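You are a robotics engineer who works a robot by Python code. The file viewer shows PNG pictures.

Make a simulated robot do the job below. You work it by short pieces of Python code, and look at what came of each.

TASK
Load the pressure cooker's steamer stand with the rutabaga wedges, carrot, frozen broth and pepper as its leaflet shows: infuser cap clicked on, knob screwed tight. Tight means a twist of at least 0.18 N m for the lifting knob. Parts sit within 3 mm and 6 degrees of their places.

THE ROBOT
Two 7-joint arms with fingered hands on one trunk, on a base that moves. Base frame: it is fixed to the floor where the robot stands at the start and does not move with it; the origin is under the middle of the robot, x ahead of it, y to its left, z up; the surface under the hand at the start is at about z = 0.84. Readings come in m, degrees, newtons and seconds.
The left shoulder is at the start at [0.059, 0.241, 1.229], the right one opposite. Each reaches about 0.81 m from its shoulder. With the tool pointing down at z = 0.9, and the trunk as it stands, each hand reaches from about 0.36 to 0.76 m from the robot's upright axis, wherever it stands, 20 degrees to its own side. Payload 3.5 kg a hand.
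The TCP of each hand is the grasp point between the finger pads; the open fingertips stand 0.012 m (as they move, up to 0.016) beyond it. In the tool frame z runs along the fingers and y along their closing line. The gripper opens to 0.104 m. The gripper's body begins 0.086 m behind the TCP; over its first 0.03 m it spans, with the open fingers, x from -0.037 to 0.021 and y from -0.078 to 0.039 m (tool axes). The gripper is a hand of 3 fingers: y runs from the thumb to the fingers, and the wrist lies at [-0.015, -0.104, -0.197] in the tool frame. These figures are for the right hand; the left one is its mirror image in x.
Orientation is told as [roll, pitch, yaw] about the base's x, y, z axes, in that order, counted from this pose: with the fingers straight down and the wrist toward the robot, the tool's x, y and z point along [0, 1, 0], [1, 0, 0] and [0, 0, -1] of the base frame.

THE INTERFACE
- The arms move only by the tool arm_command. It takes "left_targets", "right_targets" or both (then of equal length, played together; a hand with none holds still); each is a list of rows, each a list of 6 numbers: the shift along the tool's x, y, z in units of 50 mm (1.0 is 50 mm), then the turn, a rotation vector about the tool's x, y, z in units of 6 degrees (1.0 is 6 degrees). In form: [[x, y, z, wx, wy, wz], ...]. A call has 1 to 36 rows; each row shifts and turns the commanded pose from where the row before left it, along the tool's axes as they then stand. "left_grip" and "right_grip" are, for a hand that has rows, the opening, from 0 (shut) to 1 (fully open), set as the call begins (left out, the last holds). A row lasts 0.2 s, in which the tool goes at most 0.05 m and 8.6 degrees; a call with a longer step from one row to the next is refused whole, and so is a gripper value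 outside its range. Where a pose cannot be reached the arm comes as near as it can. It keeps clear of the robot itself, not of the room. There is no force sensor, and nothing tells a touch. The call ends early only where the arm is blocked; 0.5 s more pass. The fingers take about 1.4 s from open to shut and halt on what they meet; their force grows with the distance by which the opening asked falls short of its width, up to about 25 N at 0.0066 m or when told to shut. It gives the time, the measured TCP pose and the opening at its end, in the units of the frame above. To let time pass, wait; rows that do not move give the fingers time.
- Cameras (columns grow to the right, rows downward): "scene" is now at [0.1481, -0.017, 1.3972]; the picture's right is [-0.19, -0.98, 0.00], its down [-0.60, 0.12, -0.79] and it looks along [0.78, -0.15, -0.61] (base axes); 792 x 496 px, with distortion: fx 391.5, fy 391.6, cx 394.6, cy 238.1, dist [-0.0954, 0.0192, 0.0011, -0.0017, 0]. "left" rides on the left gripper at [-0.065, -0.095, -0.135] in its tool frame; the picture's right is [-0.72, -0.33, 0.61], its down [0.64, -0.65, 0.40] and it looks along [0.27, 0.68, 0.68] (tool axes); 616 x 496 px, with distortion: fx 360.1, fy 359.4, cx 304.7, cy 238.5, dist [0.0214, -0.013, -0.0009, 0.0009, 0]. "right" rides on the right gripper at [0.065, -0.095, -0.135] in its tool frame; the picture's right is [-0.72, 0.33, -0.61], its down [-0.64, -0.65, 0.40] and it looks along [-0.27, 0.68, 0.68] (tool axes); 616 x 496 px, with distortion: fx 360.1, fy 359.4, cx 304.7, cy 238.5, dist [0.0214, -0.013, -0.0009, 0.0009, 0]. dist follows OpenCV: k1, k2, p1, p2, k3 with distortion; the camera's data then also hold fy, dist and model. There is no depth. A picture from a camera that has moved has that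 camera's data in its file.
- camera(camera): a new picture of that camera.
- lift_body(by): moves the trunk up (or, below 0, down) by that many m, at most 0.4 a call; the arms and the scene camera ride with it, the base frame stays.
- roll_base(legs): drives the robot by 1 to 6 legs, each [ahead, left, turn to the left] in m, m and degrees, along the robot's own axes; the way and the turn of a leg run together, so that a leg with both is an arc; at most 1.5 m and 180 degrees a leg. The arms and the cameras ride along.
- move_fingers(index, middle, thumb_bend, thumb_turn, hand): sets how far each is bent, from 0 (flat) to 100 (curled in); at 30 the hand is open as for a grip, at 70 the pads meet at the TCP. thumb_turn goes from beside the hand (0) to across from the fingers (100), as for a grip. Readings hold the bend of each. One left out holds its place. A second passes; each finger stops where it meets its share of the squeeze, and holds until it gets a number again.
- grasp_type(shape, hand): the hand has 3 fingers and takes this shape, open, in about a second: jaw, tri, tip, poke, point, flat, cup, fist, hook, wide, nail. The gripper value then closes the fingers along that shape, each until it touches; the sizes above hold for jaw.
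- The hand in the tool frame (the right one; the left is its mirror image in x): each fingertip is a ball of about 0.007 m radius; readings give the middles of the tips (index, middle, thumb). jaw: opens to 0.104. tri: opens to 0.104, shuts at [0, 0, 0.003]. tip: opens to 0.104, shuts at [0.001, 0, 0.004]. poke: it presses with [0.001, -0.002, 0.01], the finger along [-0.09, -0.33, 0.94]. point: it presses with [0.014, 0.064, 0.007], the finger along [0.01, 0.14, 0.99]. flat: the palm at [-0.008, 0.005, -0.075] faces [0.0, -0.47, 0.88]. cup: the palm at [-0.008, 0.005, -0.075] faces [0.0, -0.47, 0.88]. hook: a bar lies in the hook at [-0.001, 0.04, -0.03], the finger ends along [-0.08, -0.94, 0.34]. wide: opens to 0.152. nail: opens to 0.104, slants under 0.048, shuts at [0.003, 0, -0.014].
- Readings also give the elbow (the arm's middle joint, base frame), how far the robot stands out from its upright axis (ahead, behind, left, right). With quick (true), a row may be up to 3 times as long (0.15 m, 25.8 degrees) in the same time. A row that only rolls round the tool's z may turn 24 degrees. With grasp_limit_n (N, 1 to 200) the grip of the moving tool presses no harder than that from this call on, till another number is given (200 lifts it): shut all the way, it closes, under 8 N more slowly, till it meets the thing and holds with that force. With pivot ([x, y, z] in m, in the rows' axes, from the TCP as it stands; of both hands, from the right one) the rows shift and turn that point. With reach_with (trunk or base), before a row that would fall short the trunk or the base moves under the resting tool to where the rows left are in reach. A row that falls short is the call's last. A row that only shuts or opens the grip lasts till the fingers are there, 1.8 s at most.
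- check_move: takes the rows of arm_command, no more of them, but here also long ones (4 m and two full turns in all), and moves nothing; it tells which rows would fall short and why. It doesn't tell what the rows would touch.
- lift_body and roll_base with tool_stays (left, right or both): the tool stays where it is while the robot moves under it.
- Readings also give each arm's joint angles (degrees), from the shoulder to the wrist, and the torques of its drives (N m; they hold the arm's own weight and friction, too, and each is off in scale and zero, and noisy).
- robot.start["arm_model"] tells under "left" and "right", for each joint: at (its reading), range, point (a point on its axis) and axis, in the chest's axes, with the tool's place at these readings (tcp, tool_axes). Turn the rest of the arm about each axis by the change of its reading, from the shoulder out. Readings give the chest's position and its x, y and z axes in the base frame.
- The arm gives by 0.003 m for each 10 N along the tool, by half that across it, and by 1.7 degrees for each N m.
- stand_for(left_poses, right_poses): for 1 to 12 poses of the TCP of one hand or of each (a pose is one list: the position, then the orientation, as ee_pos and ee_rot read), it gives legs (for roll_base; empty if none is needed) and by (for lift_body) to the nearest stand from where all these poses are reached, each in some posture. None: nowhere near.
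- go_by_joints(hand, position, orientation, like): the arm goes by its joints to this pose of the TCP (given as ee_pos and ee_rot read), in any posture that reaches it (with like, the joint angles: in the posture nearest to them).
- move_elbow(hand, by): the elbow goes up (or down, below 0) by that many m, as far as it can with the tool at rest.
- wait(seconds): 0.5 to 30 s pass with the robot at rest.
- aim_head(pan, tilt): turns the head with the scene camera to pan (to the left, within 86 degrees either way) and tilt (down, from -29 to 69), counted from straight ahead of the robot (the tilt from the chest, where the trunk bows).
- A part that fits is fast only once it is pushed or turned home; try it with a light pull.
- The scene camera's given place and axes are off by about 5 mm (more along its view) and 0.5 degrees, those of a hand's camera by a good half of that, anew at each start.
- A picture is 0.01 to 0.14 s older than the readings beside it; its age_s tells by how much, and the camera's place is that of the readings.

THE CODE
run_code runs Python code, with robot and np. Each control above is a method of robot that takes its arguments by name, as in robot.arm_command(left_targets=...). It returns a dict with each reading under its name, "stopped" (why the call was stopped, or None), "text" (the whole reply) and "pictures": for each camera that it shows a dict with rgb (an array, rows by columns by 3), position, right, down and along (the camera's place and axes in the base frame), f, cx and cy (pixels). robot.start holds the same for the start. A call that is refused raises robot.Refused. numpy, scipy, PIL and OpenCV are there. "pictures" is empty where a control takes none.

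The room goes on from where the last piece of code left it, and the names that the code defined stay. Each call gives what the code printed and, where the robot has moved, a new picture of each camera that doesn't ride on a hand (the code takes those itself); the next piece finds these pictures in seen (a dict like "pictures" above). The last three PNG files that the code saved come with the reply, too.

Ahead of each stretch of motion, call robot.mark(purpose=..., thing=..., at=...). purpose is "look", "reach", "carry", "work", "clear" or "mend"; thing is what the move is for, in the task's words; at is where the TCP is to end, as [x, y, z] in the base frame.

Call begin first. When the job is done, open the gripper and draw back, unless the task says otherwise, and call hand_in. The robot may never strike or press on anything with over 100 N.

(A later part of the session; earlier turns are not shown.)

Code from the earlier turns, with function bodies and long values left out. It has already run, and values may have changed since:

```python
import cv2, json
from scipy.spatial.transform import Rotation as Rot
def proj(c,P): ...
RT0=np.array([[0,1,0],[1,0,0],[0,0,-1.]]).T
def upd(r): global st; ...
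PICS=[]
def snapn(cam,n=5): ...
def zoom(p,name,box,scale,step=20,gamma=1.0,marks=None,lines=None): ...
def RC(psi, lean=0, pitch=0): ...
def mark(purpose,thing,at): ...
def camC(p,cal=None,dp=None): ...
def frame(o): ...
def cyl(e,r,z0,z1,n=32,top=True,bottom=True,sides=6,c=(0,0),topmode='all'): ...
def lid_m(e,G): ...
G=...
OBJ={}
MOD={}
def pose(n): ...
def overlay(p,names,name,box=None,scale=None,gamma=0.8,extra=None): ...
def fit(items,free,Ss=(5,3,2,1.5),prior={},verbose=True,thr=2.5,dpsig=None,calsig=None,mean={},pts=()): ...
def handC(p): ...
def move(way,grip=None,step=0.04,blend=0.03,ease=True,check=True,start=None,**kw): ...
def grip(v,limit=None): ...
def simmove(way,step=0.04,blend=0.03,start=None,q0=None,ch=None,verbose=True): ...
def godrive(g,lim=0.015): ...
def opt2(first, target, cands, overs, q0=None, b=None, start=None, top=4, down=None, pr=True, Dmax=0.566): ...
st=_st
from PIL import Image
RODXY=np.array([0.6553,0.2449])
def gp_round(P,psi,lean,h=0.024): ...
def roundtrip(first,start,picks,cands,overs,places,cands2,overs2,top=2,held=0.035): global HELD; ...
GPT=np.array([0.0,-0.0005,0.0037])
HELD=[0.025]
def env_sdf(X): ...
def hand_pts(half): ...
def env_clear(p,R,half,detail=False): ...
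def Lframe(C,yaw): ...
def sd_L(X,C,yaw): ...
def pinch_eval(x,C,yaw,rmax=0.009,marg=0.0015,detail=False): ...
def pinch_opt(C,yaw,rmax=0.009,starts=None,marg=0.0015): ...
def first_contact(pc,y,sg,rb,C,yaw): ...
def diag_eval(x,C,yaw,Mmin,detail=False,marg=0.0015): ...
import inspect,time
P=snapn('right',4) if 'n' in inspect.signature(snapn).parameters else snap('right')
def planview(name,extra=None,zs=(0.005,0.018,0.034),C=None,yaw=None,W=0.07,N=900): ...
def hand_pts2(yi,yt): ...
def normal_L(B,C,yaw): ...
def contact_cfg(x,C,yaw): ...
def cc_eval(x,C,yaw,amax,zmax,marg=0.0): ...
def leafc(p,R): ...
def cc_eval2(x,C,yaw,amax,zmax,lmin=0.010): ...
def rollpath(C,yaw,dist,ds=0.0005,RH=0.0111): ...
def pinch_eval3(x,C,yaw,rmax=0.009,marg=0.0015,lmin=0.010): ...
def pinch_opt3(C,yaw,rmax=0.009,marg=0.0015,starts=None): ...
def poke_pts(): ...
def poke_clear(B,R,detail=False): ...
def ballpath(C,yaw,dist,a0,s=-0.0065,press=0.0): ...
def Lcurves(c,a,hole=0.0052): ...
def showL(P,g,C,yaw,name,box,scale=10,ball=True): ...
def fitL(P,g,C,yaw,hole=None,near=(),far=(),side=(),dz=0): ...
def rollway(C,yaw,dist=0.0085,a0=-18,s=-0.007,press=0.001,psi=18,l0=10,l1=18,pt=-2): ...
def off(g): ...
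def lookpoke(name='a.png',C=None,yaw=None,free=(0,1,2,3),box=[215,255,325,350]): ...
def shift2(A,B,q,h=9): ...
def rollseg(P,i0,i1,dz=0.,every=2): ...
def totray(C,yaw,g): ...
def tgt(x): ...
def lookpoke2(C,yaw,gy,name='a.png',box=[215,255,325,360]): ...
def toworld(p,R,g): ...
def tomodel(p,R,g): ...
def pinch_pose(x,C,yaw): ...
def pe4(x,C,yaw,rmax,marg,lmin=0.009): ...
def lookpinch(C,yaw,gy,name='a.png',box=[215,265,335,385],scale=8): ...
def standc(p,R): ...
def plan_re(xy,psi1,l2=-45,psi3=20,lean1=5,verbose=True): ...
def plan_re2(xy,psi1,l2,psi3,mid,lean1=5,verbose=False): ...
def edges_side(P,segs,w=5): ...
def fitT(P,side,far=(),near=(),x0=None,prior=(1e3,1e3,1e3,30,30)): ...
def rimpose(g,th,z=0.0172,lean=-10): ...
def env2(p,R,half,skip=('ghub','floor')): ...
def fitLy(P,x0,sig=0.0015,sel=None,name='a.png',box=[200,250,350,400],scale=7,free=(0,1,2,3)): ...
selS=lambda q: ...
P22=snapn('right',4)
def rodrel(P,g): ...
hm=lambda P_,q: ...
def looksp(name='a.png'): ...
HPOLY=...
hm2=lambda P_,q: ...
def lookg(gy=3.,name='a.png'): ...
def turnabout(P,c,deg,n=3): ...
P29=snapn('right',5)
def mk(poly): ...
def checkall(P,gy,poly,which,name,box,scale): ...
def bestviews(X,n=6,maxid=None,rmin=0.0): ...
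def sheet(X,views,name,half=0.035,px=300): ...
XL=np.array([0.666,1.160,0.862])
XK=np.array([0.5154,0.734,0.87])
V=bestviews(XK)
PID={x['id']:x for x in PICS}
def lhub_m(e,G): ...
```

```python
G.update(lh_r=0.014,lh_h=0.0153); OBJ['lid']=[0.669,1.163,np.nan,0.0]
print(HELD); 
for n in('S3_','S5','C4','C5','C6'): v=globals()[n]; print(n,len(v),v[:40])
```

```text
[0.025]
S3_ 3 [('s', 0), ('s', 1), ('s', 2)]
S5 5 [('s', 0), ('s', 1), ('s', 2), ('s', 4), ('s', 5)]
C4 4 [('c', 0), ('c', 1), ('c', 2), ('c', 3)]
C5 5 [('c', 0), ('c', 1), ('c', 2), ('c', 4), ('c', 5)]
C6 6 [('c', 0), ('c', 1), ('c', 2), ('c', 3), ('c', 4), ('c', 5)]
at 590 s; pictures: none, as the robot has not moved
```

```python
p,R=handC(P29); LIDP=np.array([0.669,1.163,0.8515]); HL=0.0121
picks=[((psi,l),gp_round(LIDP,psi,l,HL)) for psi,l in((25,12),(10,15))]
places=lambda lab:[((psi,lab[1]),gp_round(np.r_[RODXY,0.978],psi,lab[1],HL)) for psi in(lab[0],)]
cands=[(0.015,v,h) for v,h in((0.96,35),(1.02,35),(1.08,28),(1.14,22))]
cands2=[(0.015,v,h) for v,h in((0.05,35),(0.11,35),(0.16,28))]
t0=time.time(); RT=roundtrip([(p+[0,0,0.05],R)],(p,R),picks,cands,[(1.18,None,None)],places,cands2,[(1.19,None,None)],held=0.095); print(time.time()-t0)
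```

```text
pick (25, 12) 1.09 g [0.015, 1.02, 35] over (1.18, None, None) m 39 leaf 0.106 wall 0.170 rod 0.129 q2 46 dq 10 [  65.   25. -107.   42.   64.  -17.   59.]
     place (25, 12) 1.17 g [0.015, 0.05, 35] over (1.19, None, None) m 39 leaf 0.040 wall 0.154 rod 0.084 q2 39 dq 9 [  80.   31. -105.   65.   57.  -36.   71.]
pick (10, 15) 1.26 g [0.015, 1.02, 35] over (1.18, None, None) m 41 leaf 0.106 wall 0.169 rod 0.129 q2 46 dq 9 [  65.   25. -106.   47.   40.  -26.   95.]
     place (10, 15) 1.18 g [0.015, 0.05, 35] over (1.19, None, None) m 41 leaf 0.040 wall 0.154 rod 0.084 q2 38 dq 9 [  79.   30. -105.   68.   46.  -45.   95.]
0.9447660446166992
at 590 s; pictures: none, as the robot has not moved
```

```python
s_,lab,lab2,T,U=RT[0]; print(lab); tgL=gp_round(LIDP,lab[0],lab[1],HL)
mark('reach','lid',tgL[0]); HELD=[0.03]
move(T['way'],grip=0.44,start=(p,R),blend=0.05)
godrive(T['g'])
P30=snapn('right',3); Image.fromarray(P30['rgb']).resize((1232,992),Image.BICUBIC).save('b.png'); print(handC(P30)[0])
```

```text
(10, 15)
rows 5 err mm [-1.7  3.8 -1.6] (reading [ 0.7  4.7 -2.1] ) deg [ 0.31  0.13 -0.18] gap 0.0445 elbow [ 0.48  -0.145  1.379] q [99.0, 43.8, -99.3, 85.2, 63.2, -60.5, 80.7]
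sweep clearance leaf, wall, rod [0.146 0.168 0.127]
base [-0.002  1.014 34.2  ]
[0.6555 1.1462 1.1788]
at 597 s; pictures: scene, b.png
```

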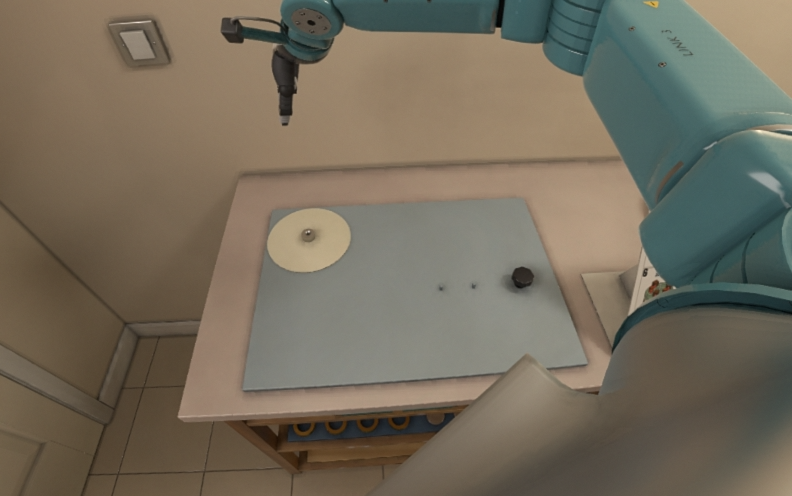

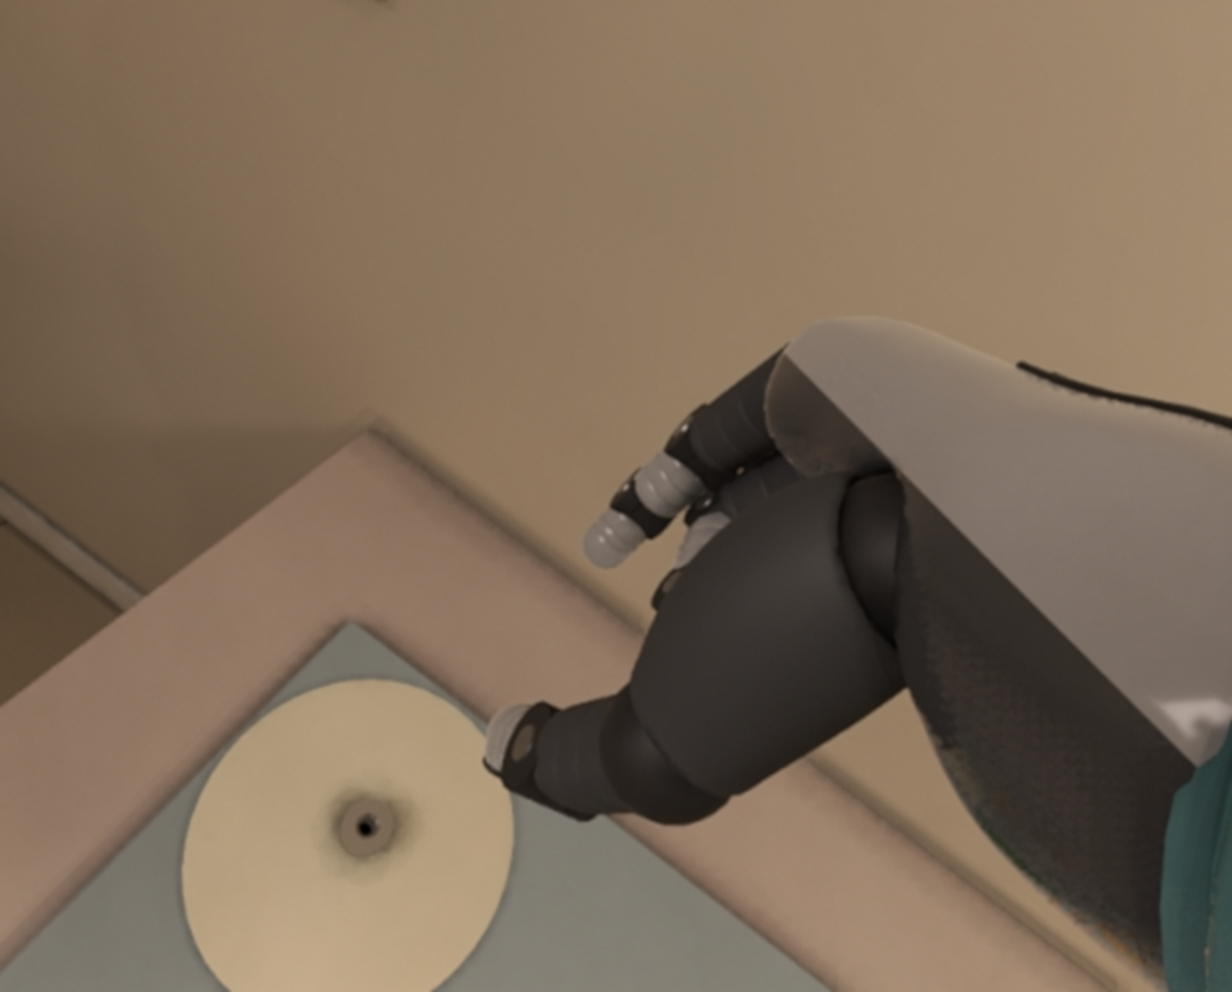

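```python
HP3=np.array([(240,385),(242,360),(262,349),(290,300),(290,262),(310,238),(380,170),(420,155),(616,200),(616,496),(500,440),(450,345),(362,402),(340,416),(290,414)],np.float32)
MOD['ld']=lid_m; OBJ['ld']=[0.669,1.163,0.8515,0.,0.,0.]
def looklid(P,poly,free=(0,1),name='a.png',box=None,Ss=(8,5,3,2,1.5),pr={},scale=None):
    sel=mk(poly); prior={('ld',0):0.005,('ld',1):0.005,('ld',2):0.002,('ld',4):1,('ld',5):1}; prior.update(pr)
    fit([(P,'ld',lid_m,sel),(P,'ld',lhub_m,sel)],[('ld',i) for i in free],Ss=Ss,prior=prior)
    o=np.array(OBJ['ld']); p,R=handC(P); t,Rl=frame(o); print('hub grip point minus pinch mm',((t+Rl@[0,0,HL]-p-R@GPT)*1000).round(1),'tool',(R.T@(t+Rl@[0,0,HL]-p-R@GPT)*1000).round(1))
    if name: overlay(P,[('ld',lid_m),('ld',lhub_m)],name,box=box,scale=scale,gamma=0.9)
    return o
o=looklid(P30,HP3,name=None)
pg,Rg=gp_round(o[:3],10,15,HL); way=[(pg+[0,0,0.12],Rg),(pg+[0,0,0.03],Rg)]; simmove(way,start=handC(P30))
move(way,start=handC(P30))
P31=snapn('right',4); o=looklid(P31,HP3,free=(0,1,2))
```

```text
ld0=665.06(0.14) ld1=1160.39(0.13)
  n,med 251:ld:45:0.14 251:ld:32:0.43
hub grip point minus pinch mm [  10.2   13.3 -311.7] tool [-71.9  12.6 303.5]
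sim q [  68.   25. -105.   48.   47.  -29.   89.] err 0.0000 margin 41 (j3) leaf 0.248 wall 0.173 q2max 43 dq 8 elb [0.43 0.89 1.24]
rows 9 err mm [0.3 0.5 1.7] (reading [1.  1.4 0.1] ) deg [ 0.   -0.03 -0.22] gap 0.0445 elbow [0.431 0.891 1.232] q [67.6, 24.7, -103.3, 47.3, 46.6, -29.0, 86.8]
ld0=665.26(0.10) ld1=1159.40(0.09) ld2=852.55(0.17)
  n,med 252:ld:33:0.09 252:ld:13:1.08
hub grip point minus pinch mm [ -0.1  -1.5 -30.6] tool [-9.3 -0.4 29.2]
at 600 s; pictures: scene, a.png
```

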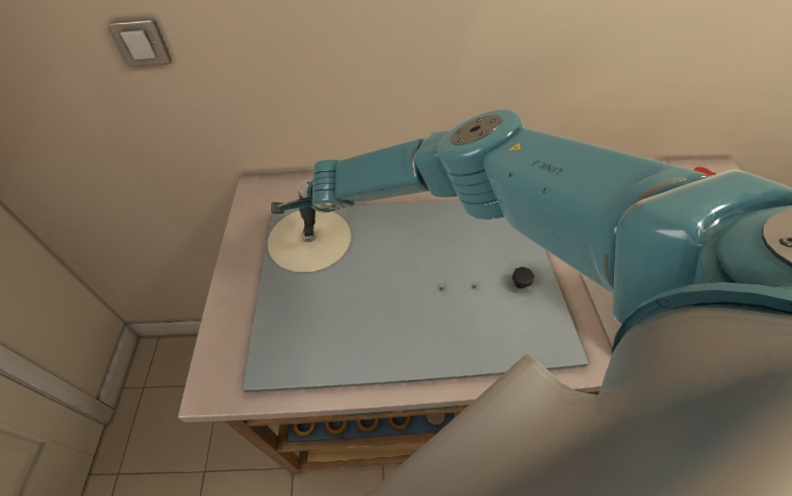

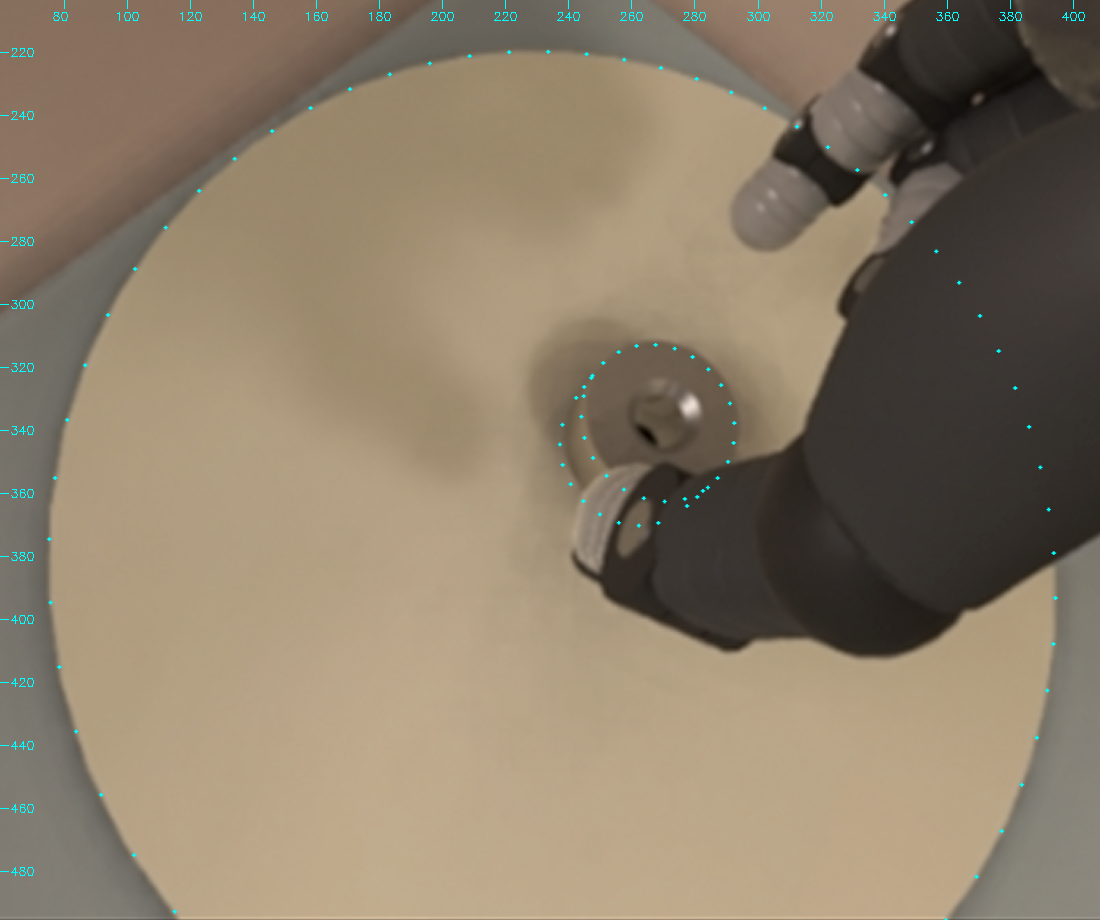

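```python
G['lh_z']=0.0035; G['lh_h']=0.017
def lhub_m(e,G): return cyl(e,G['lh_r'],G['lh_z'],G['lh_h'],32,sides=3)+cyl(e,0.006,0,G['lh_h'],12,sides=0,bottom=False)[:0]
MOD['lh']=lhub_m; sel=mk(HP3)
fit([(P31,'ld',lid_m,sel),(P31,'ld',lhub_m,sel)],[('ld',0),('ld',1),('ld',2),'lh_z','lh_h','lh_r'],Ss=(3,2,1.5),prior={'lh_z':0.003,'lh_h':0.003,'lh_r':0.0003,('ld',2):0.002})
overlay(P31,[('ld',lid_m),('ld',lhub_m)],'a.png',box=[220,295,310,385],scale=11,gamma=0.9)
# low views of the lid's rim
V=[v for v in bestviews(XL) if v[1] in(110,112,18,45,2)]; sheet(XL,V[:4],'b.png',half=0.125,px=300)
p_=PID[112]; zoom(p_,'b.png',[0,30,240,150],5,gamma=0.9);
```

```text
ld0=665.23(0.10) ld1=1159.38(0.09) ld2=852.55(0.18) lh_z=3.79(0.68) lh_h=17.60(0.35) lh_r=13.87(0.11)
  n,med 252:ld:33:0.08 252:ld:20:0.18
at 600 s; pictures: a.png, b.png
```

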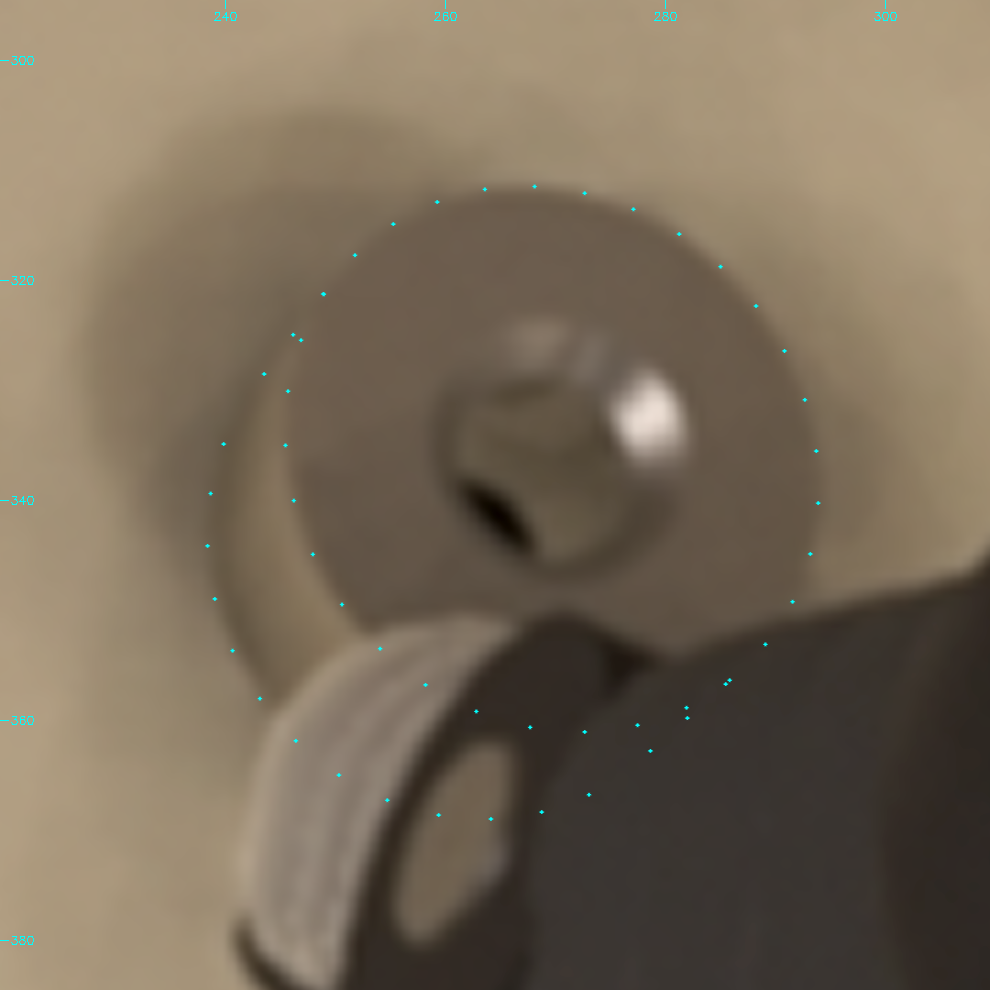

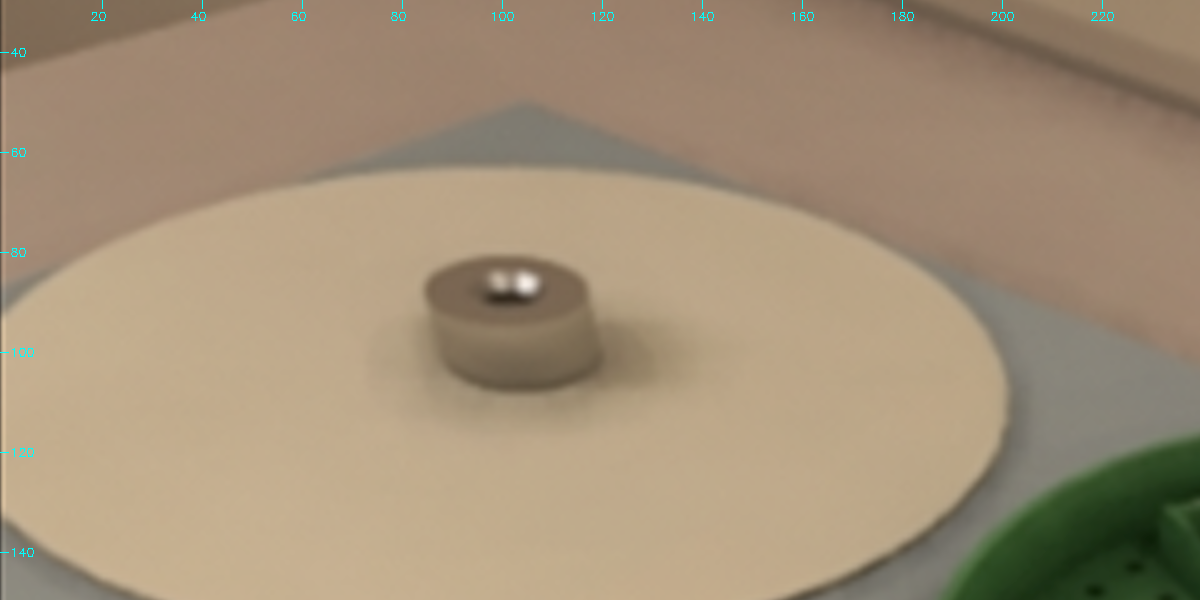

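```python
HL=0.0139; o=np.array(OBJ['ld']); pg,Rg=gp_round(o[:3],10,15,HL)
move([(pg+[0,0,0.012],Rg),(pg+[0,0,0.001],Rg)],step=0.01,blend=0.004,start=handC(P31))
P32=snapn('right',4); o=looklid(P32,HP3,free=(0,1,2),box=[215,250,345,390],Ss=(5,3,2,1.5)); print(st['right_fingertips'])
```

```text
rows 4 err mm [ 1.6 -1.6 -1.7] (reading [ 2.  -1.1 -0.9] ) deg [0.12 0.15 0.43] gap 0.0445 elbow [0.415 0.908 1.216] q [64.0, 20.3, -102.9, 36.9, 51.3, -23.4, 80.4]
ld0=665.95(0.08) ld1=1158.98(0.08) ld2=850.78(0.13)
  n,med 253:ld:34:0.11 253:ld:19:0.18
hub grip point minus pinch mm [-0.9  1.2 -1.1] tool [ 1.  -0.7  1.4]
[[-0.0003, 0.0299, 0.0038], [-0.0088, -0.0037, -0.0467], [0.0, -0.03, 0.0039]]
at 601 s; pictures: scene, a.png
```

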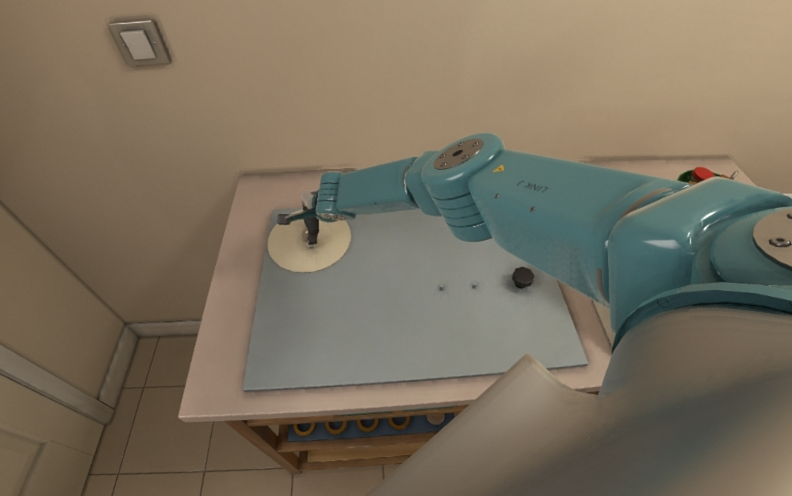

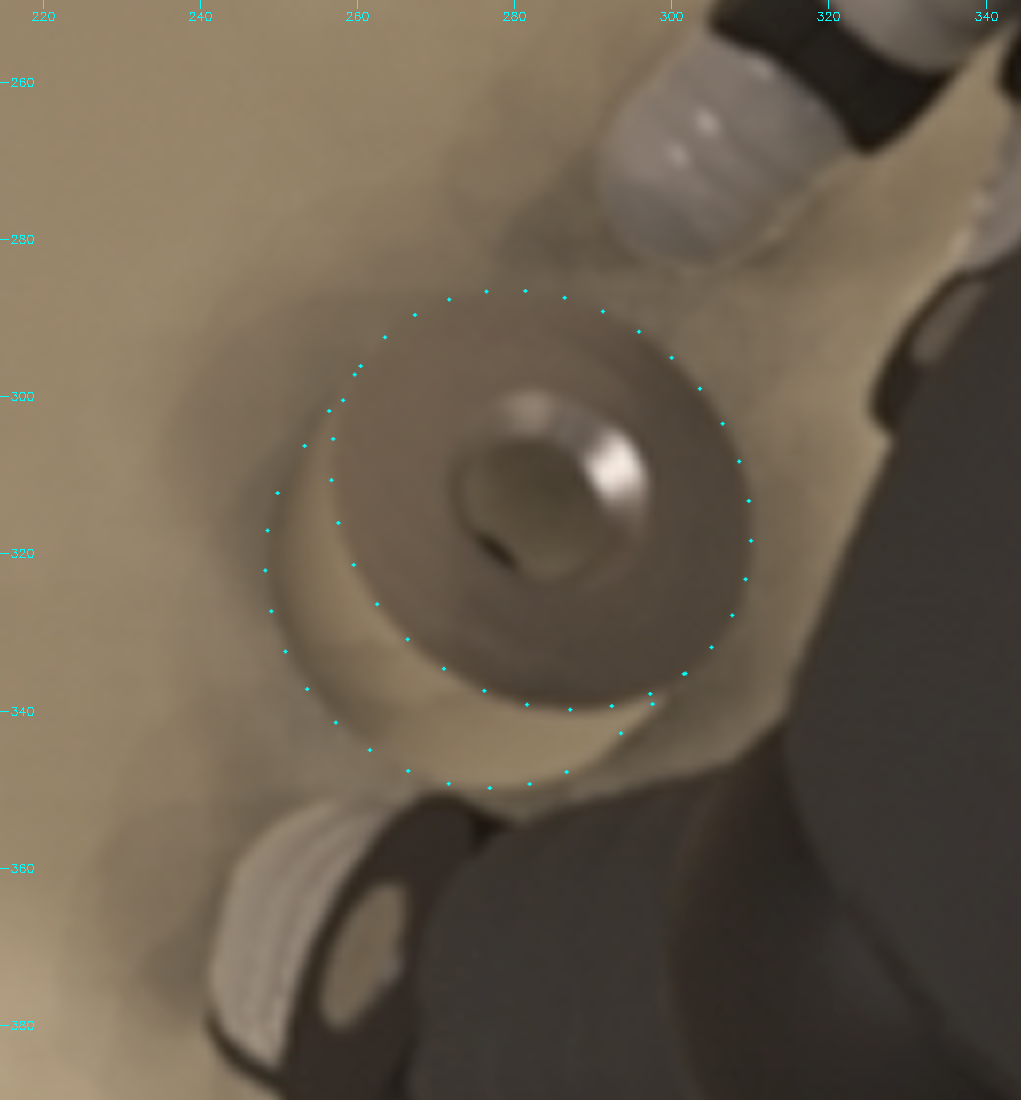

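```python
p,R=handC(P32); move([(p+[-0.0008,0.0011,-0.0012],R)],step=0.002,start=(p,R))
P33=snapn('right',4); o=looklid(P33,HP3,free=(0,1,2),name=None,Ss=(5,3,2,1.5))
```

```text
rows 1 err mm [-1.2  0.1  0.3] (reading [0.3 1.9 0.6] ) deg [-0.14 -0.23  0.  ] gap 0.0446 elbow [0.414 0.912 1.212] q [63.7, 19.7, -102.8, 36.1, 51.2, -23.2, 80.4]
ld0=665.08(0.08) ld1=1158.27(0.07) ld2=851.65(0.12)
  n,med 254:ld:34:0.11 254:ld:21:0.20
hub grip point minus pinch mm [ 0.2 -0.7  0.7] tool [-0.5  0.1 -0.8]
at 602 s; pictures: scene
```

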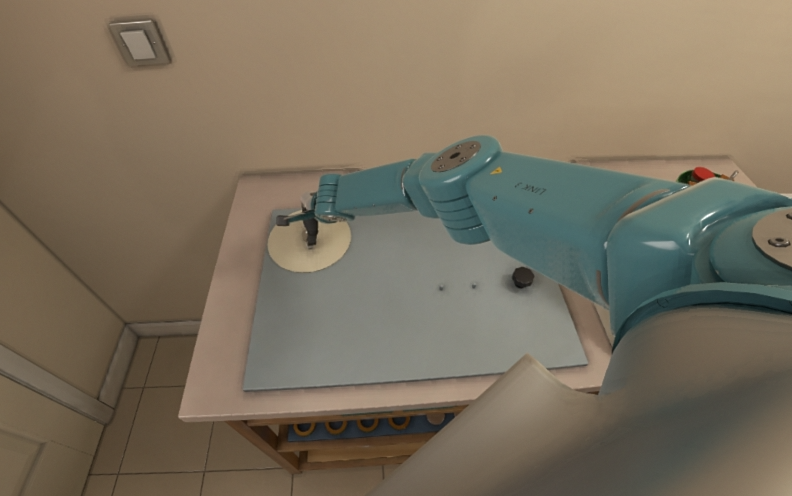

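```python
grip(0,12)
HP4=np.array([(246,365),(248,340),(270,328),(280,328),(280,285),(296,262),(310,238),(380,170),(420,155),(616,200),(616,496),(500,440),(450,345),(362,395),(340,402),(290,395)],np.float32)
P34=snapn('right',4); o=looklid(P34,HP4,free=(0,1,2,4,5),box=[215,250,345,390],Ss=(5,3,2,1.5))
```

```text
gap 0.0298 bend [58.0, 93.0, 58.0, 100.0] tips [[0.0001, 0.0229, 0.0039], [-0.0088, -0.0037, -0.0467], [0.0003, -0.0258, 0.0029]]
ld0=665.27(0.10) ld1=1158.55(0.12) ld2=852.36(0.13) ld4=0.19(0.18) ld5=-0.08(0.16)
  n,med 255:ld:35:0.11 255:ld:16:0.28
hub grip point minus pinch mm [ 0.8 -1.4 -0. ] tool [-1.5  0.5 -0.4]
at 603 s; pictures: scene, a.png
```

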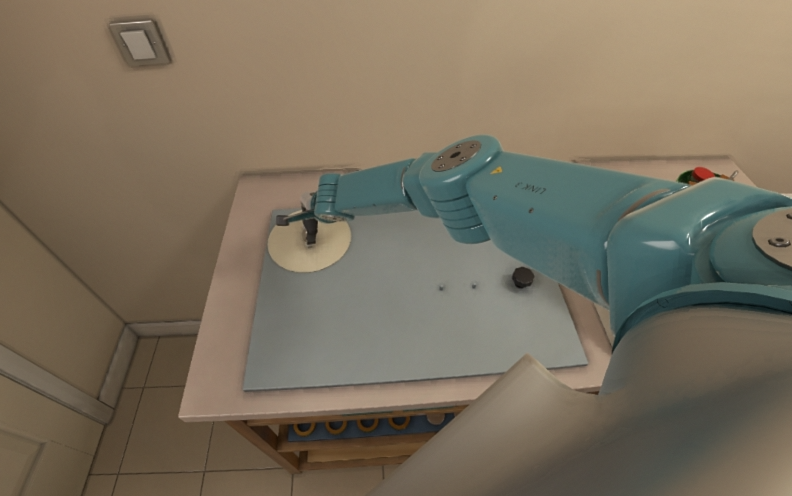

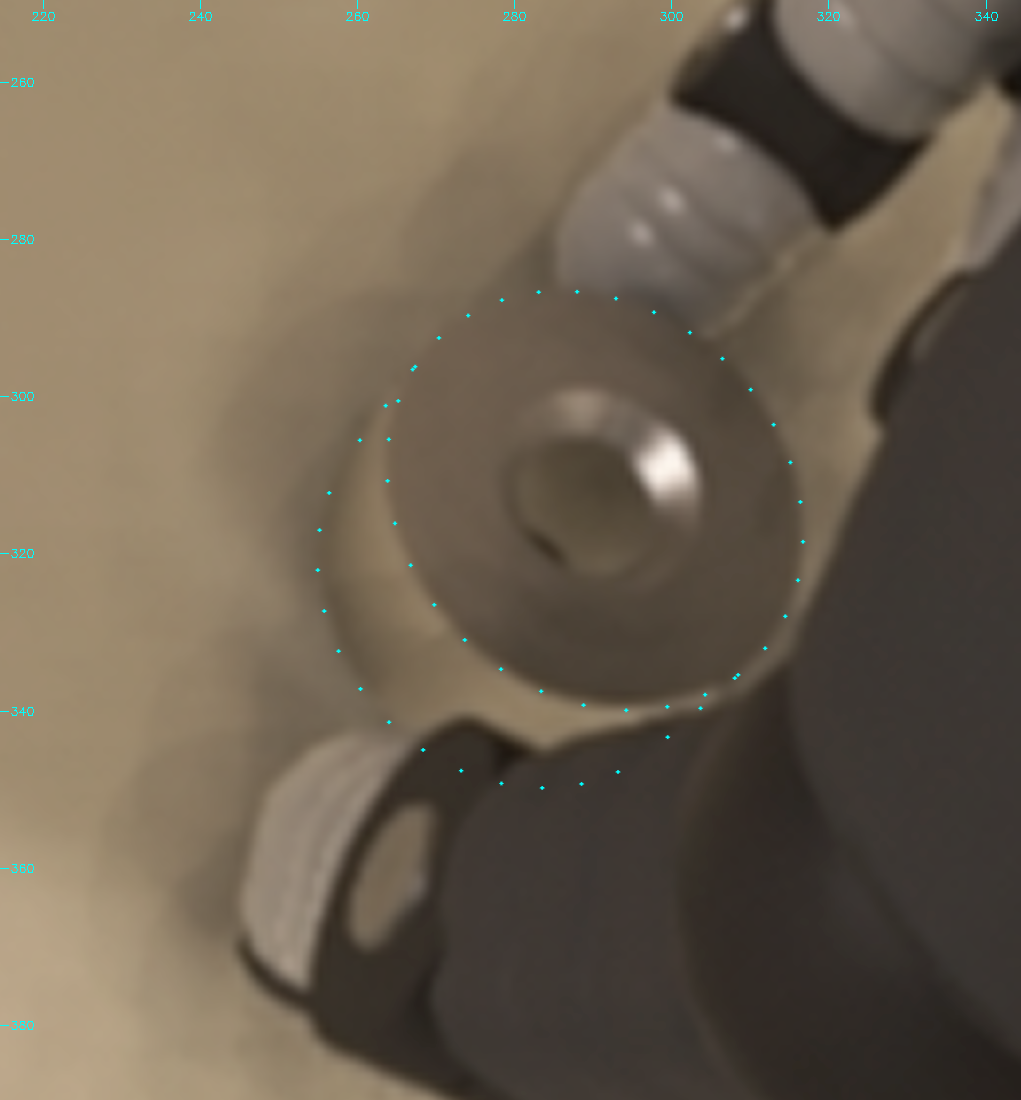

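```python
P34b=snapn('right',2); print(shift2(P34,P34b,[(262,360),(300,277),(298,309)]).round(1))
OBJ['ld'][4]=OBJ['ld'][5]=0.; o=looklid(P34b,HP4,free=(0,1,2),name=None,Ss=(3,2,1.5))
p,R=handC(P34b); move([(p+[0.0002,-0.0007,0.0009],R)],step=0.002,start=(p,R)); print(st['right_fingertips'])
P35=snapn('right',4); o=looklid(P35,HP4,free=(0,1,2),box=[215,250,345,390],Ss=(5,3,2,1.5))
```

```text
[[-0.1  0. ]
 [-0.2 -0.2]
 [-0.  -0. ]]
ld0=665.36(0.08) ld1=1158.67(0.07) ld2=852.41(0.12)
  n,med 256:ld:35:0.10 256:ld:16:0.18
hub grip point minus pinch mm [ 0.9 -1.3  0. ] tool [-1.4  0.7 -0.4]
rows 1 err mm [ 0.  -0.7 -1.1] (reading [ 0.5  0.4 -0.9] ) deg [ 0.02 -0.12  0.05] gap 0.0191 elbow [0.415 0.91  1.212] q [63.8, 20.2, -102.7, 37.1, 50.4, -23.5, 81.1]
[[0.0005, 0.016, 0.0038], [-0.008, -0.0039, -0.0547], [-0.0003, -0.0214, 0.004]]
ld0=663.57(0.08) ld1=1156.83(0.07) ld2=852.01(0.13)
  n,med 257:ld:35:0.10 257:ld:16:0.22
hub grip point minus pinch mm [-1.1 -1.7 -0.2] tool [-1.5 -1.4 -0.2]
at 604 s; pictures: scene, a.png
```

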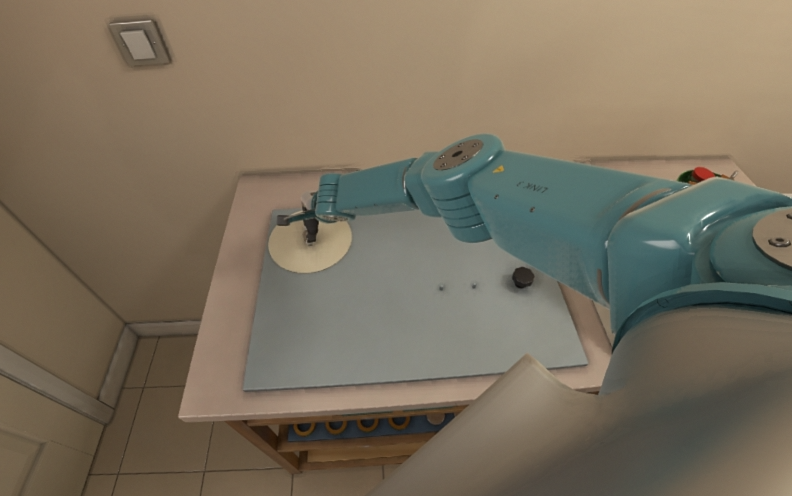

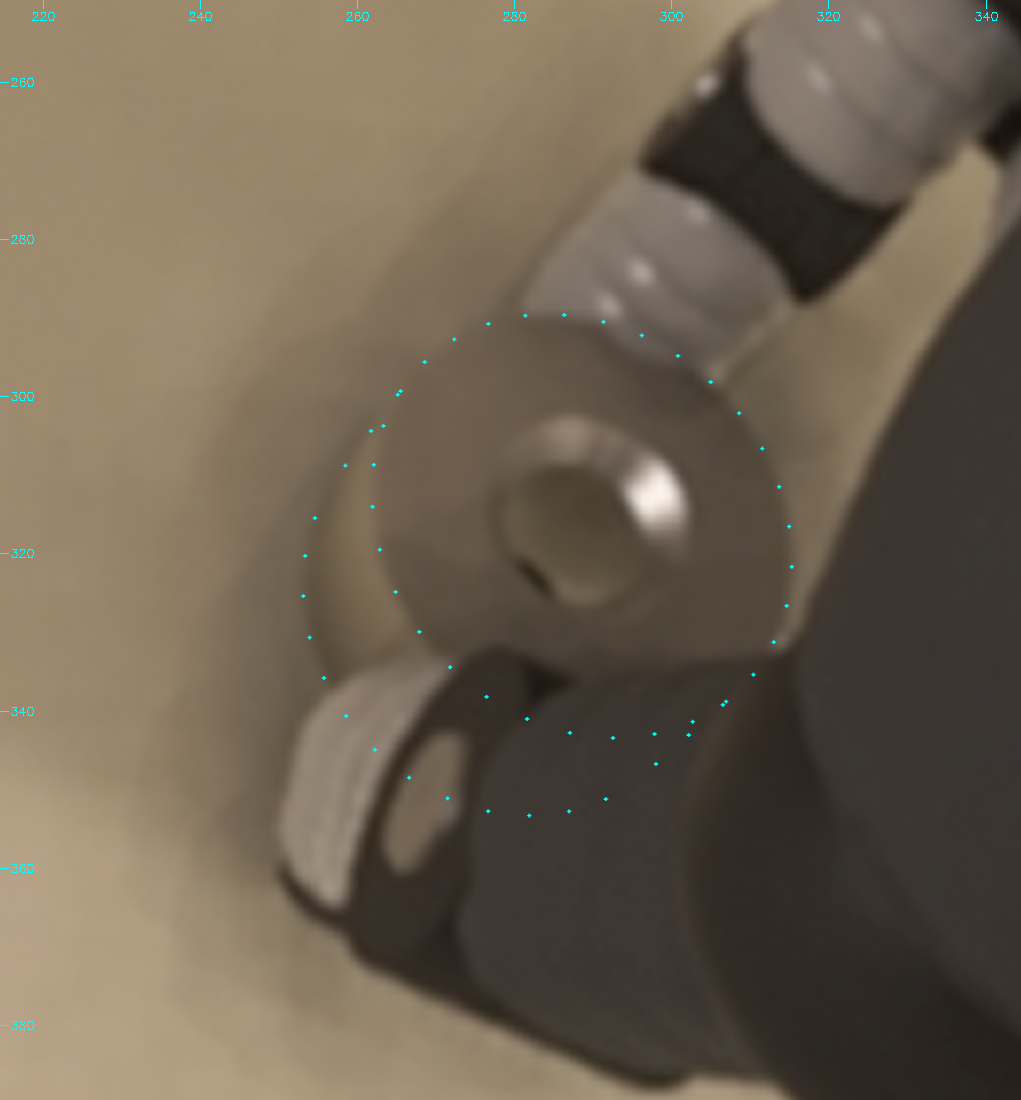

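```python
mark('carry','lid',np.r_[RODXY,0.995])
p,R=handC(P35); move([(p+[0,0,0.02],R)],step=0.006,start=(p,R)); print(st['right_fingertips'])
P36=snapn('right',4); OBJ['ld'][2]+=0.02; o=looklid(P36,HP4,free=(0,1,2,4,5),box=[215,250,345,390],Ss=(6,4,3,2,1.5),pr={('ld',4):3,('ld',5):3})
print(shift2(P35,P36,[(266,351),(296,285),(298,313)]).round(1))
```

```text
rows 5 err mm [ 1.2 -0.2 -1. ] (reading [ 1.1  1.3 -0.2] ) deg [ 0.01  0.02 -0.11] gap 0.019 elbow [0.428 0.897 1.232] q [67.4, 23.8, -105.5, 45.2, 48.0, -26.6, 86.6]
[[0.0008, 0.0159, 0.0037], [-0.0078, -0.002, -0.0585], [-0.0003, -0.02, 0.0028]]
ld0=664.91(0.09) ld1=1157.42(0.11) ld2=870.93(0.13) ld4=2.06(0.15) ld5=0.60(0.16)
  n,med 258:ld:35:0.10 258:ld:16:0.31
hub grip point minus pinch mm [-0.9 -1.4 -0.2] tool [-1.2 -1.1 -0.1]
[[ 0.1 -2.9]
 [-0.5 -0.8]
 [-0.1 -0.8]]
at 605 s; pictures: scene, a.png
```

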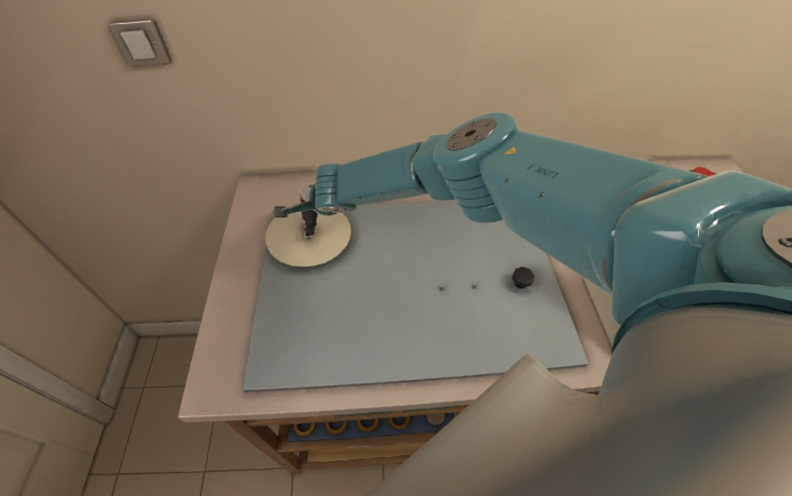

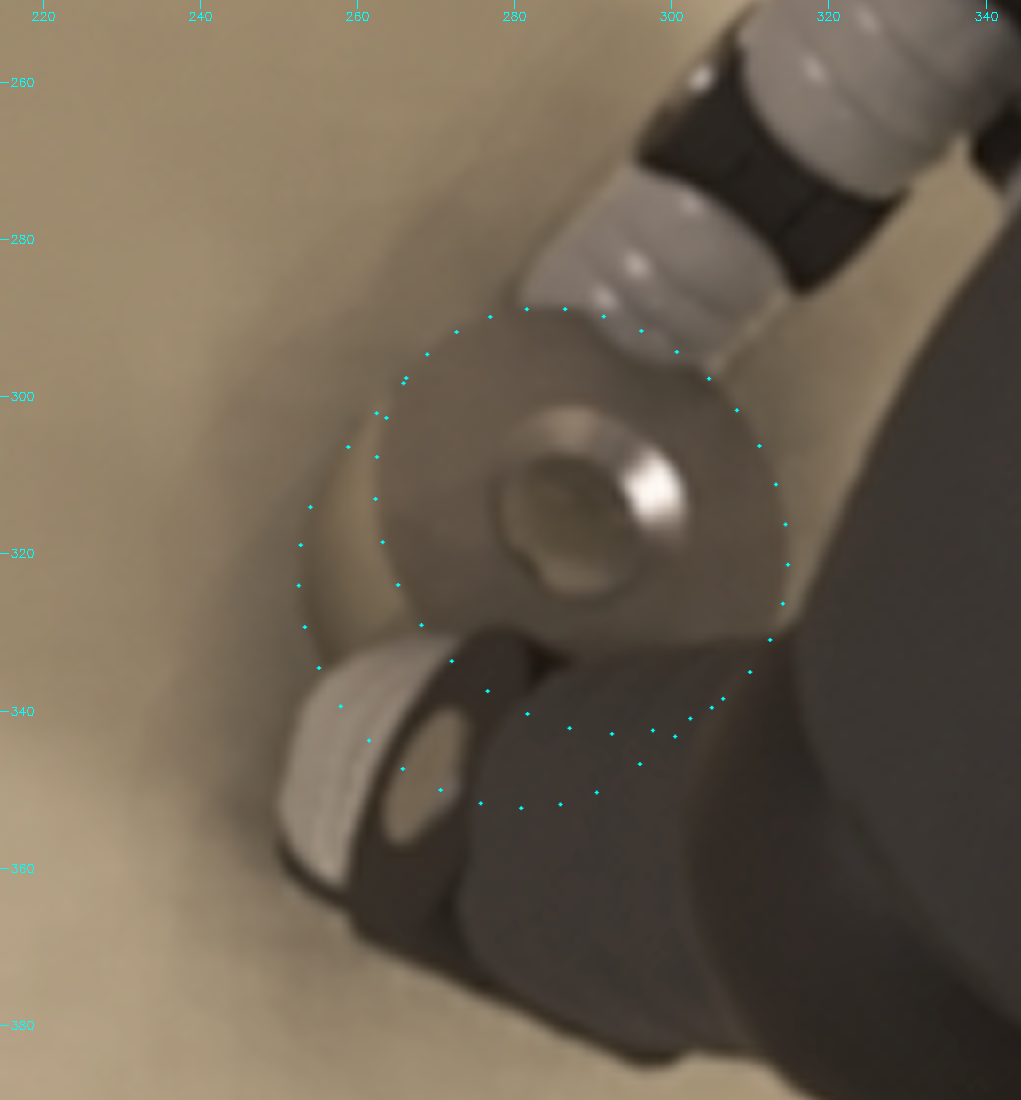

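```python
upd(robot.wait(seconds=2)); print(st['right_fingertips'],st['right_finger_gap'])
P37=snapn('right',4); o=looklid(P37,HP4,free=(0,1,2,4,5),name=None,Ss=(4,3,2,1.5),pr={('ld',4):3,('ld',5):3})
print(shift2(P36,P37,[(266,349),(296,285),(298,313)]).round(2))
```

```text
[[-0.0008, 0.016, 0.0042], [-0.0078, -0.002, -0.0585], [0.0007, -0.0196, 0.0032]] 0.0194
ld0=664.84(0.09) ld1=1157.32(0.11) ld2=871.03(0.13) ld4=1.96(0.15) ld5=0.63(0.16)
  n,med 259:ld:35:0.11 259:ld:16:0.36
hub grip point minus pinch mm [-0.9 -1.4 -0.1] tool [-1.2 -1.2 -0.2]
[[-0.41 -0.49]
 [ 0.23 -0.19]
 [ 0.01 -0.04]]
at 607 s; pictures: scene
```

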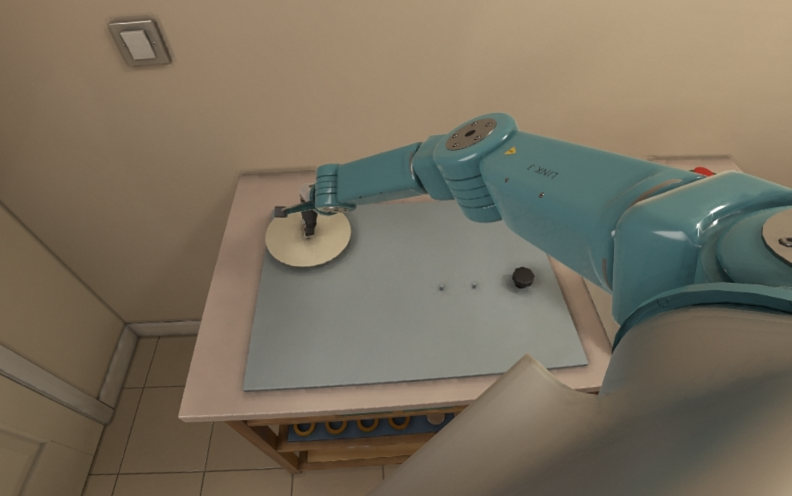

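```python
def getIH(P,n):
    p,R=handC(P); t,Rl=frame(np.array(OBJ[n])); return R.T@(t-p),R.T@Rl
IHL=getIH(P37,'ld')
def lidpose(xyz,psi,IH):
    R0=RC(psi,15); up=R0@IH[1][:,2]; ax=np.cross(up,[0,0,1]); R=Rot.from_rotvec(ax/np.linalg.norm(ax)*np.arcsin(np.linalg.norm(ax))).as_matrix()@R0; return np.array(xyz)-R@IH[0],R
RODXY=np.array([0.6543,0.2448]); tg=lidpose(np.r_[RODXY,0.978],10,IHL); print(tg[0],Rot.from_matrix(tg[1]@RT0.T).as_euler('xyz',degrees=True))
p,R=handC(P37); HELD=[0.095]
o2=opt2([(p+[0,0,0.09],R)],tg,[(0.015,v,h) for v,h in((0.05,35),(0.09,35),(0.03,38))],[(1.19,None,None)],start=(p,R)); U=o2[0]
move(U['way'],start=(p,R),blend=0.05)
godrive(U['g']); print(st['right_fingertips'])
P38=snapn('right',3); Image.fromarray(P38['rgb']).resize((1232,992),Image.BICUBIC).save('b.png'); print(shift2(P37,P38,[(266,349),(296,285),(298,313)]).round(2))
```

```text
[0.6559 0.2455 0.9956] [13.0281 -0.2832 10.0049]
1.19 g [ 0.015  0.05  35.   ] over (1.19, None, None) m 41 leaf 0.040 wall 0.154 rod 0.084 err 0.0000 q2 37 dq 8 q [  80.   29. -105.   68.   47.  -47.   94.]
1.18 g [ 0.015  0.03  38.   ] over (1.19, None, None) m 41 leaf 0.040 wall 0.154 rod 0.084 err 0.0000 q2 37 dq 8 q [  80.   30. -105.   68.   46.  -48.   96.]
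1.18 g [ 0.015  0.09  35.   ] over (1.19, None, None) m 41 leaf 0.040 wall 0.154 rod 0.084 err 0.0000 q2 42 dq 8 q [  80.   36. -106.   76.   44.  -47.   96.]
rows 9 err mm [0.4 0.3 2.3] (reading [0.8 0.8 1.3] ) deg [-0.07  0.14 -0.19] gap 0.0186 elbow [0.46  0.864 1.388] q [99.8, 33.3, -98.2, 77.7, 63.9, -65.1, 81.1]
sweep clearance leaf, wall, rod [0.083 0.153 0.085]
base [ 0.028  0.037 35.8  ]
[[-0.0008, 0.016, 0.0042], [-0.0078, -0.002, -0.0585], [0.0002, -0.0189, 0.0035]]
[[ 1.26 -0.01]
 [-1.28 -0.37]
 [ 1.47  2.87]]
at 615 s; pictures: scene, b.png
```

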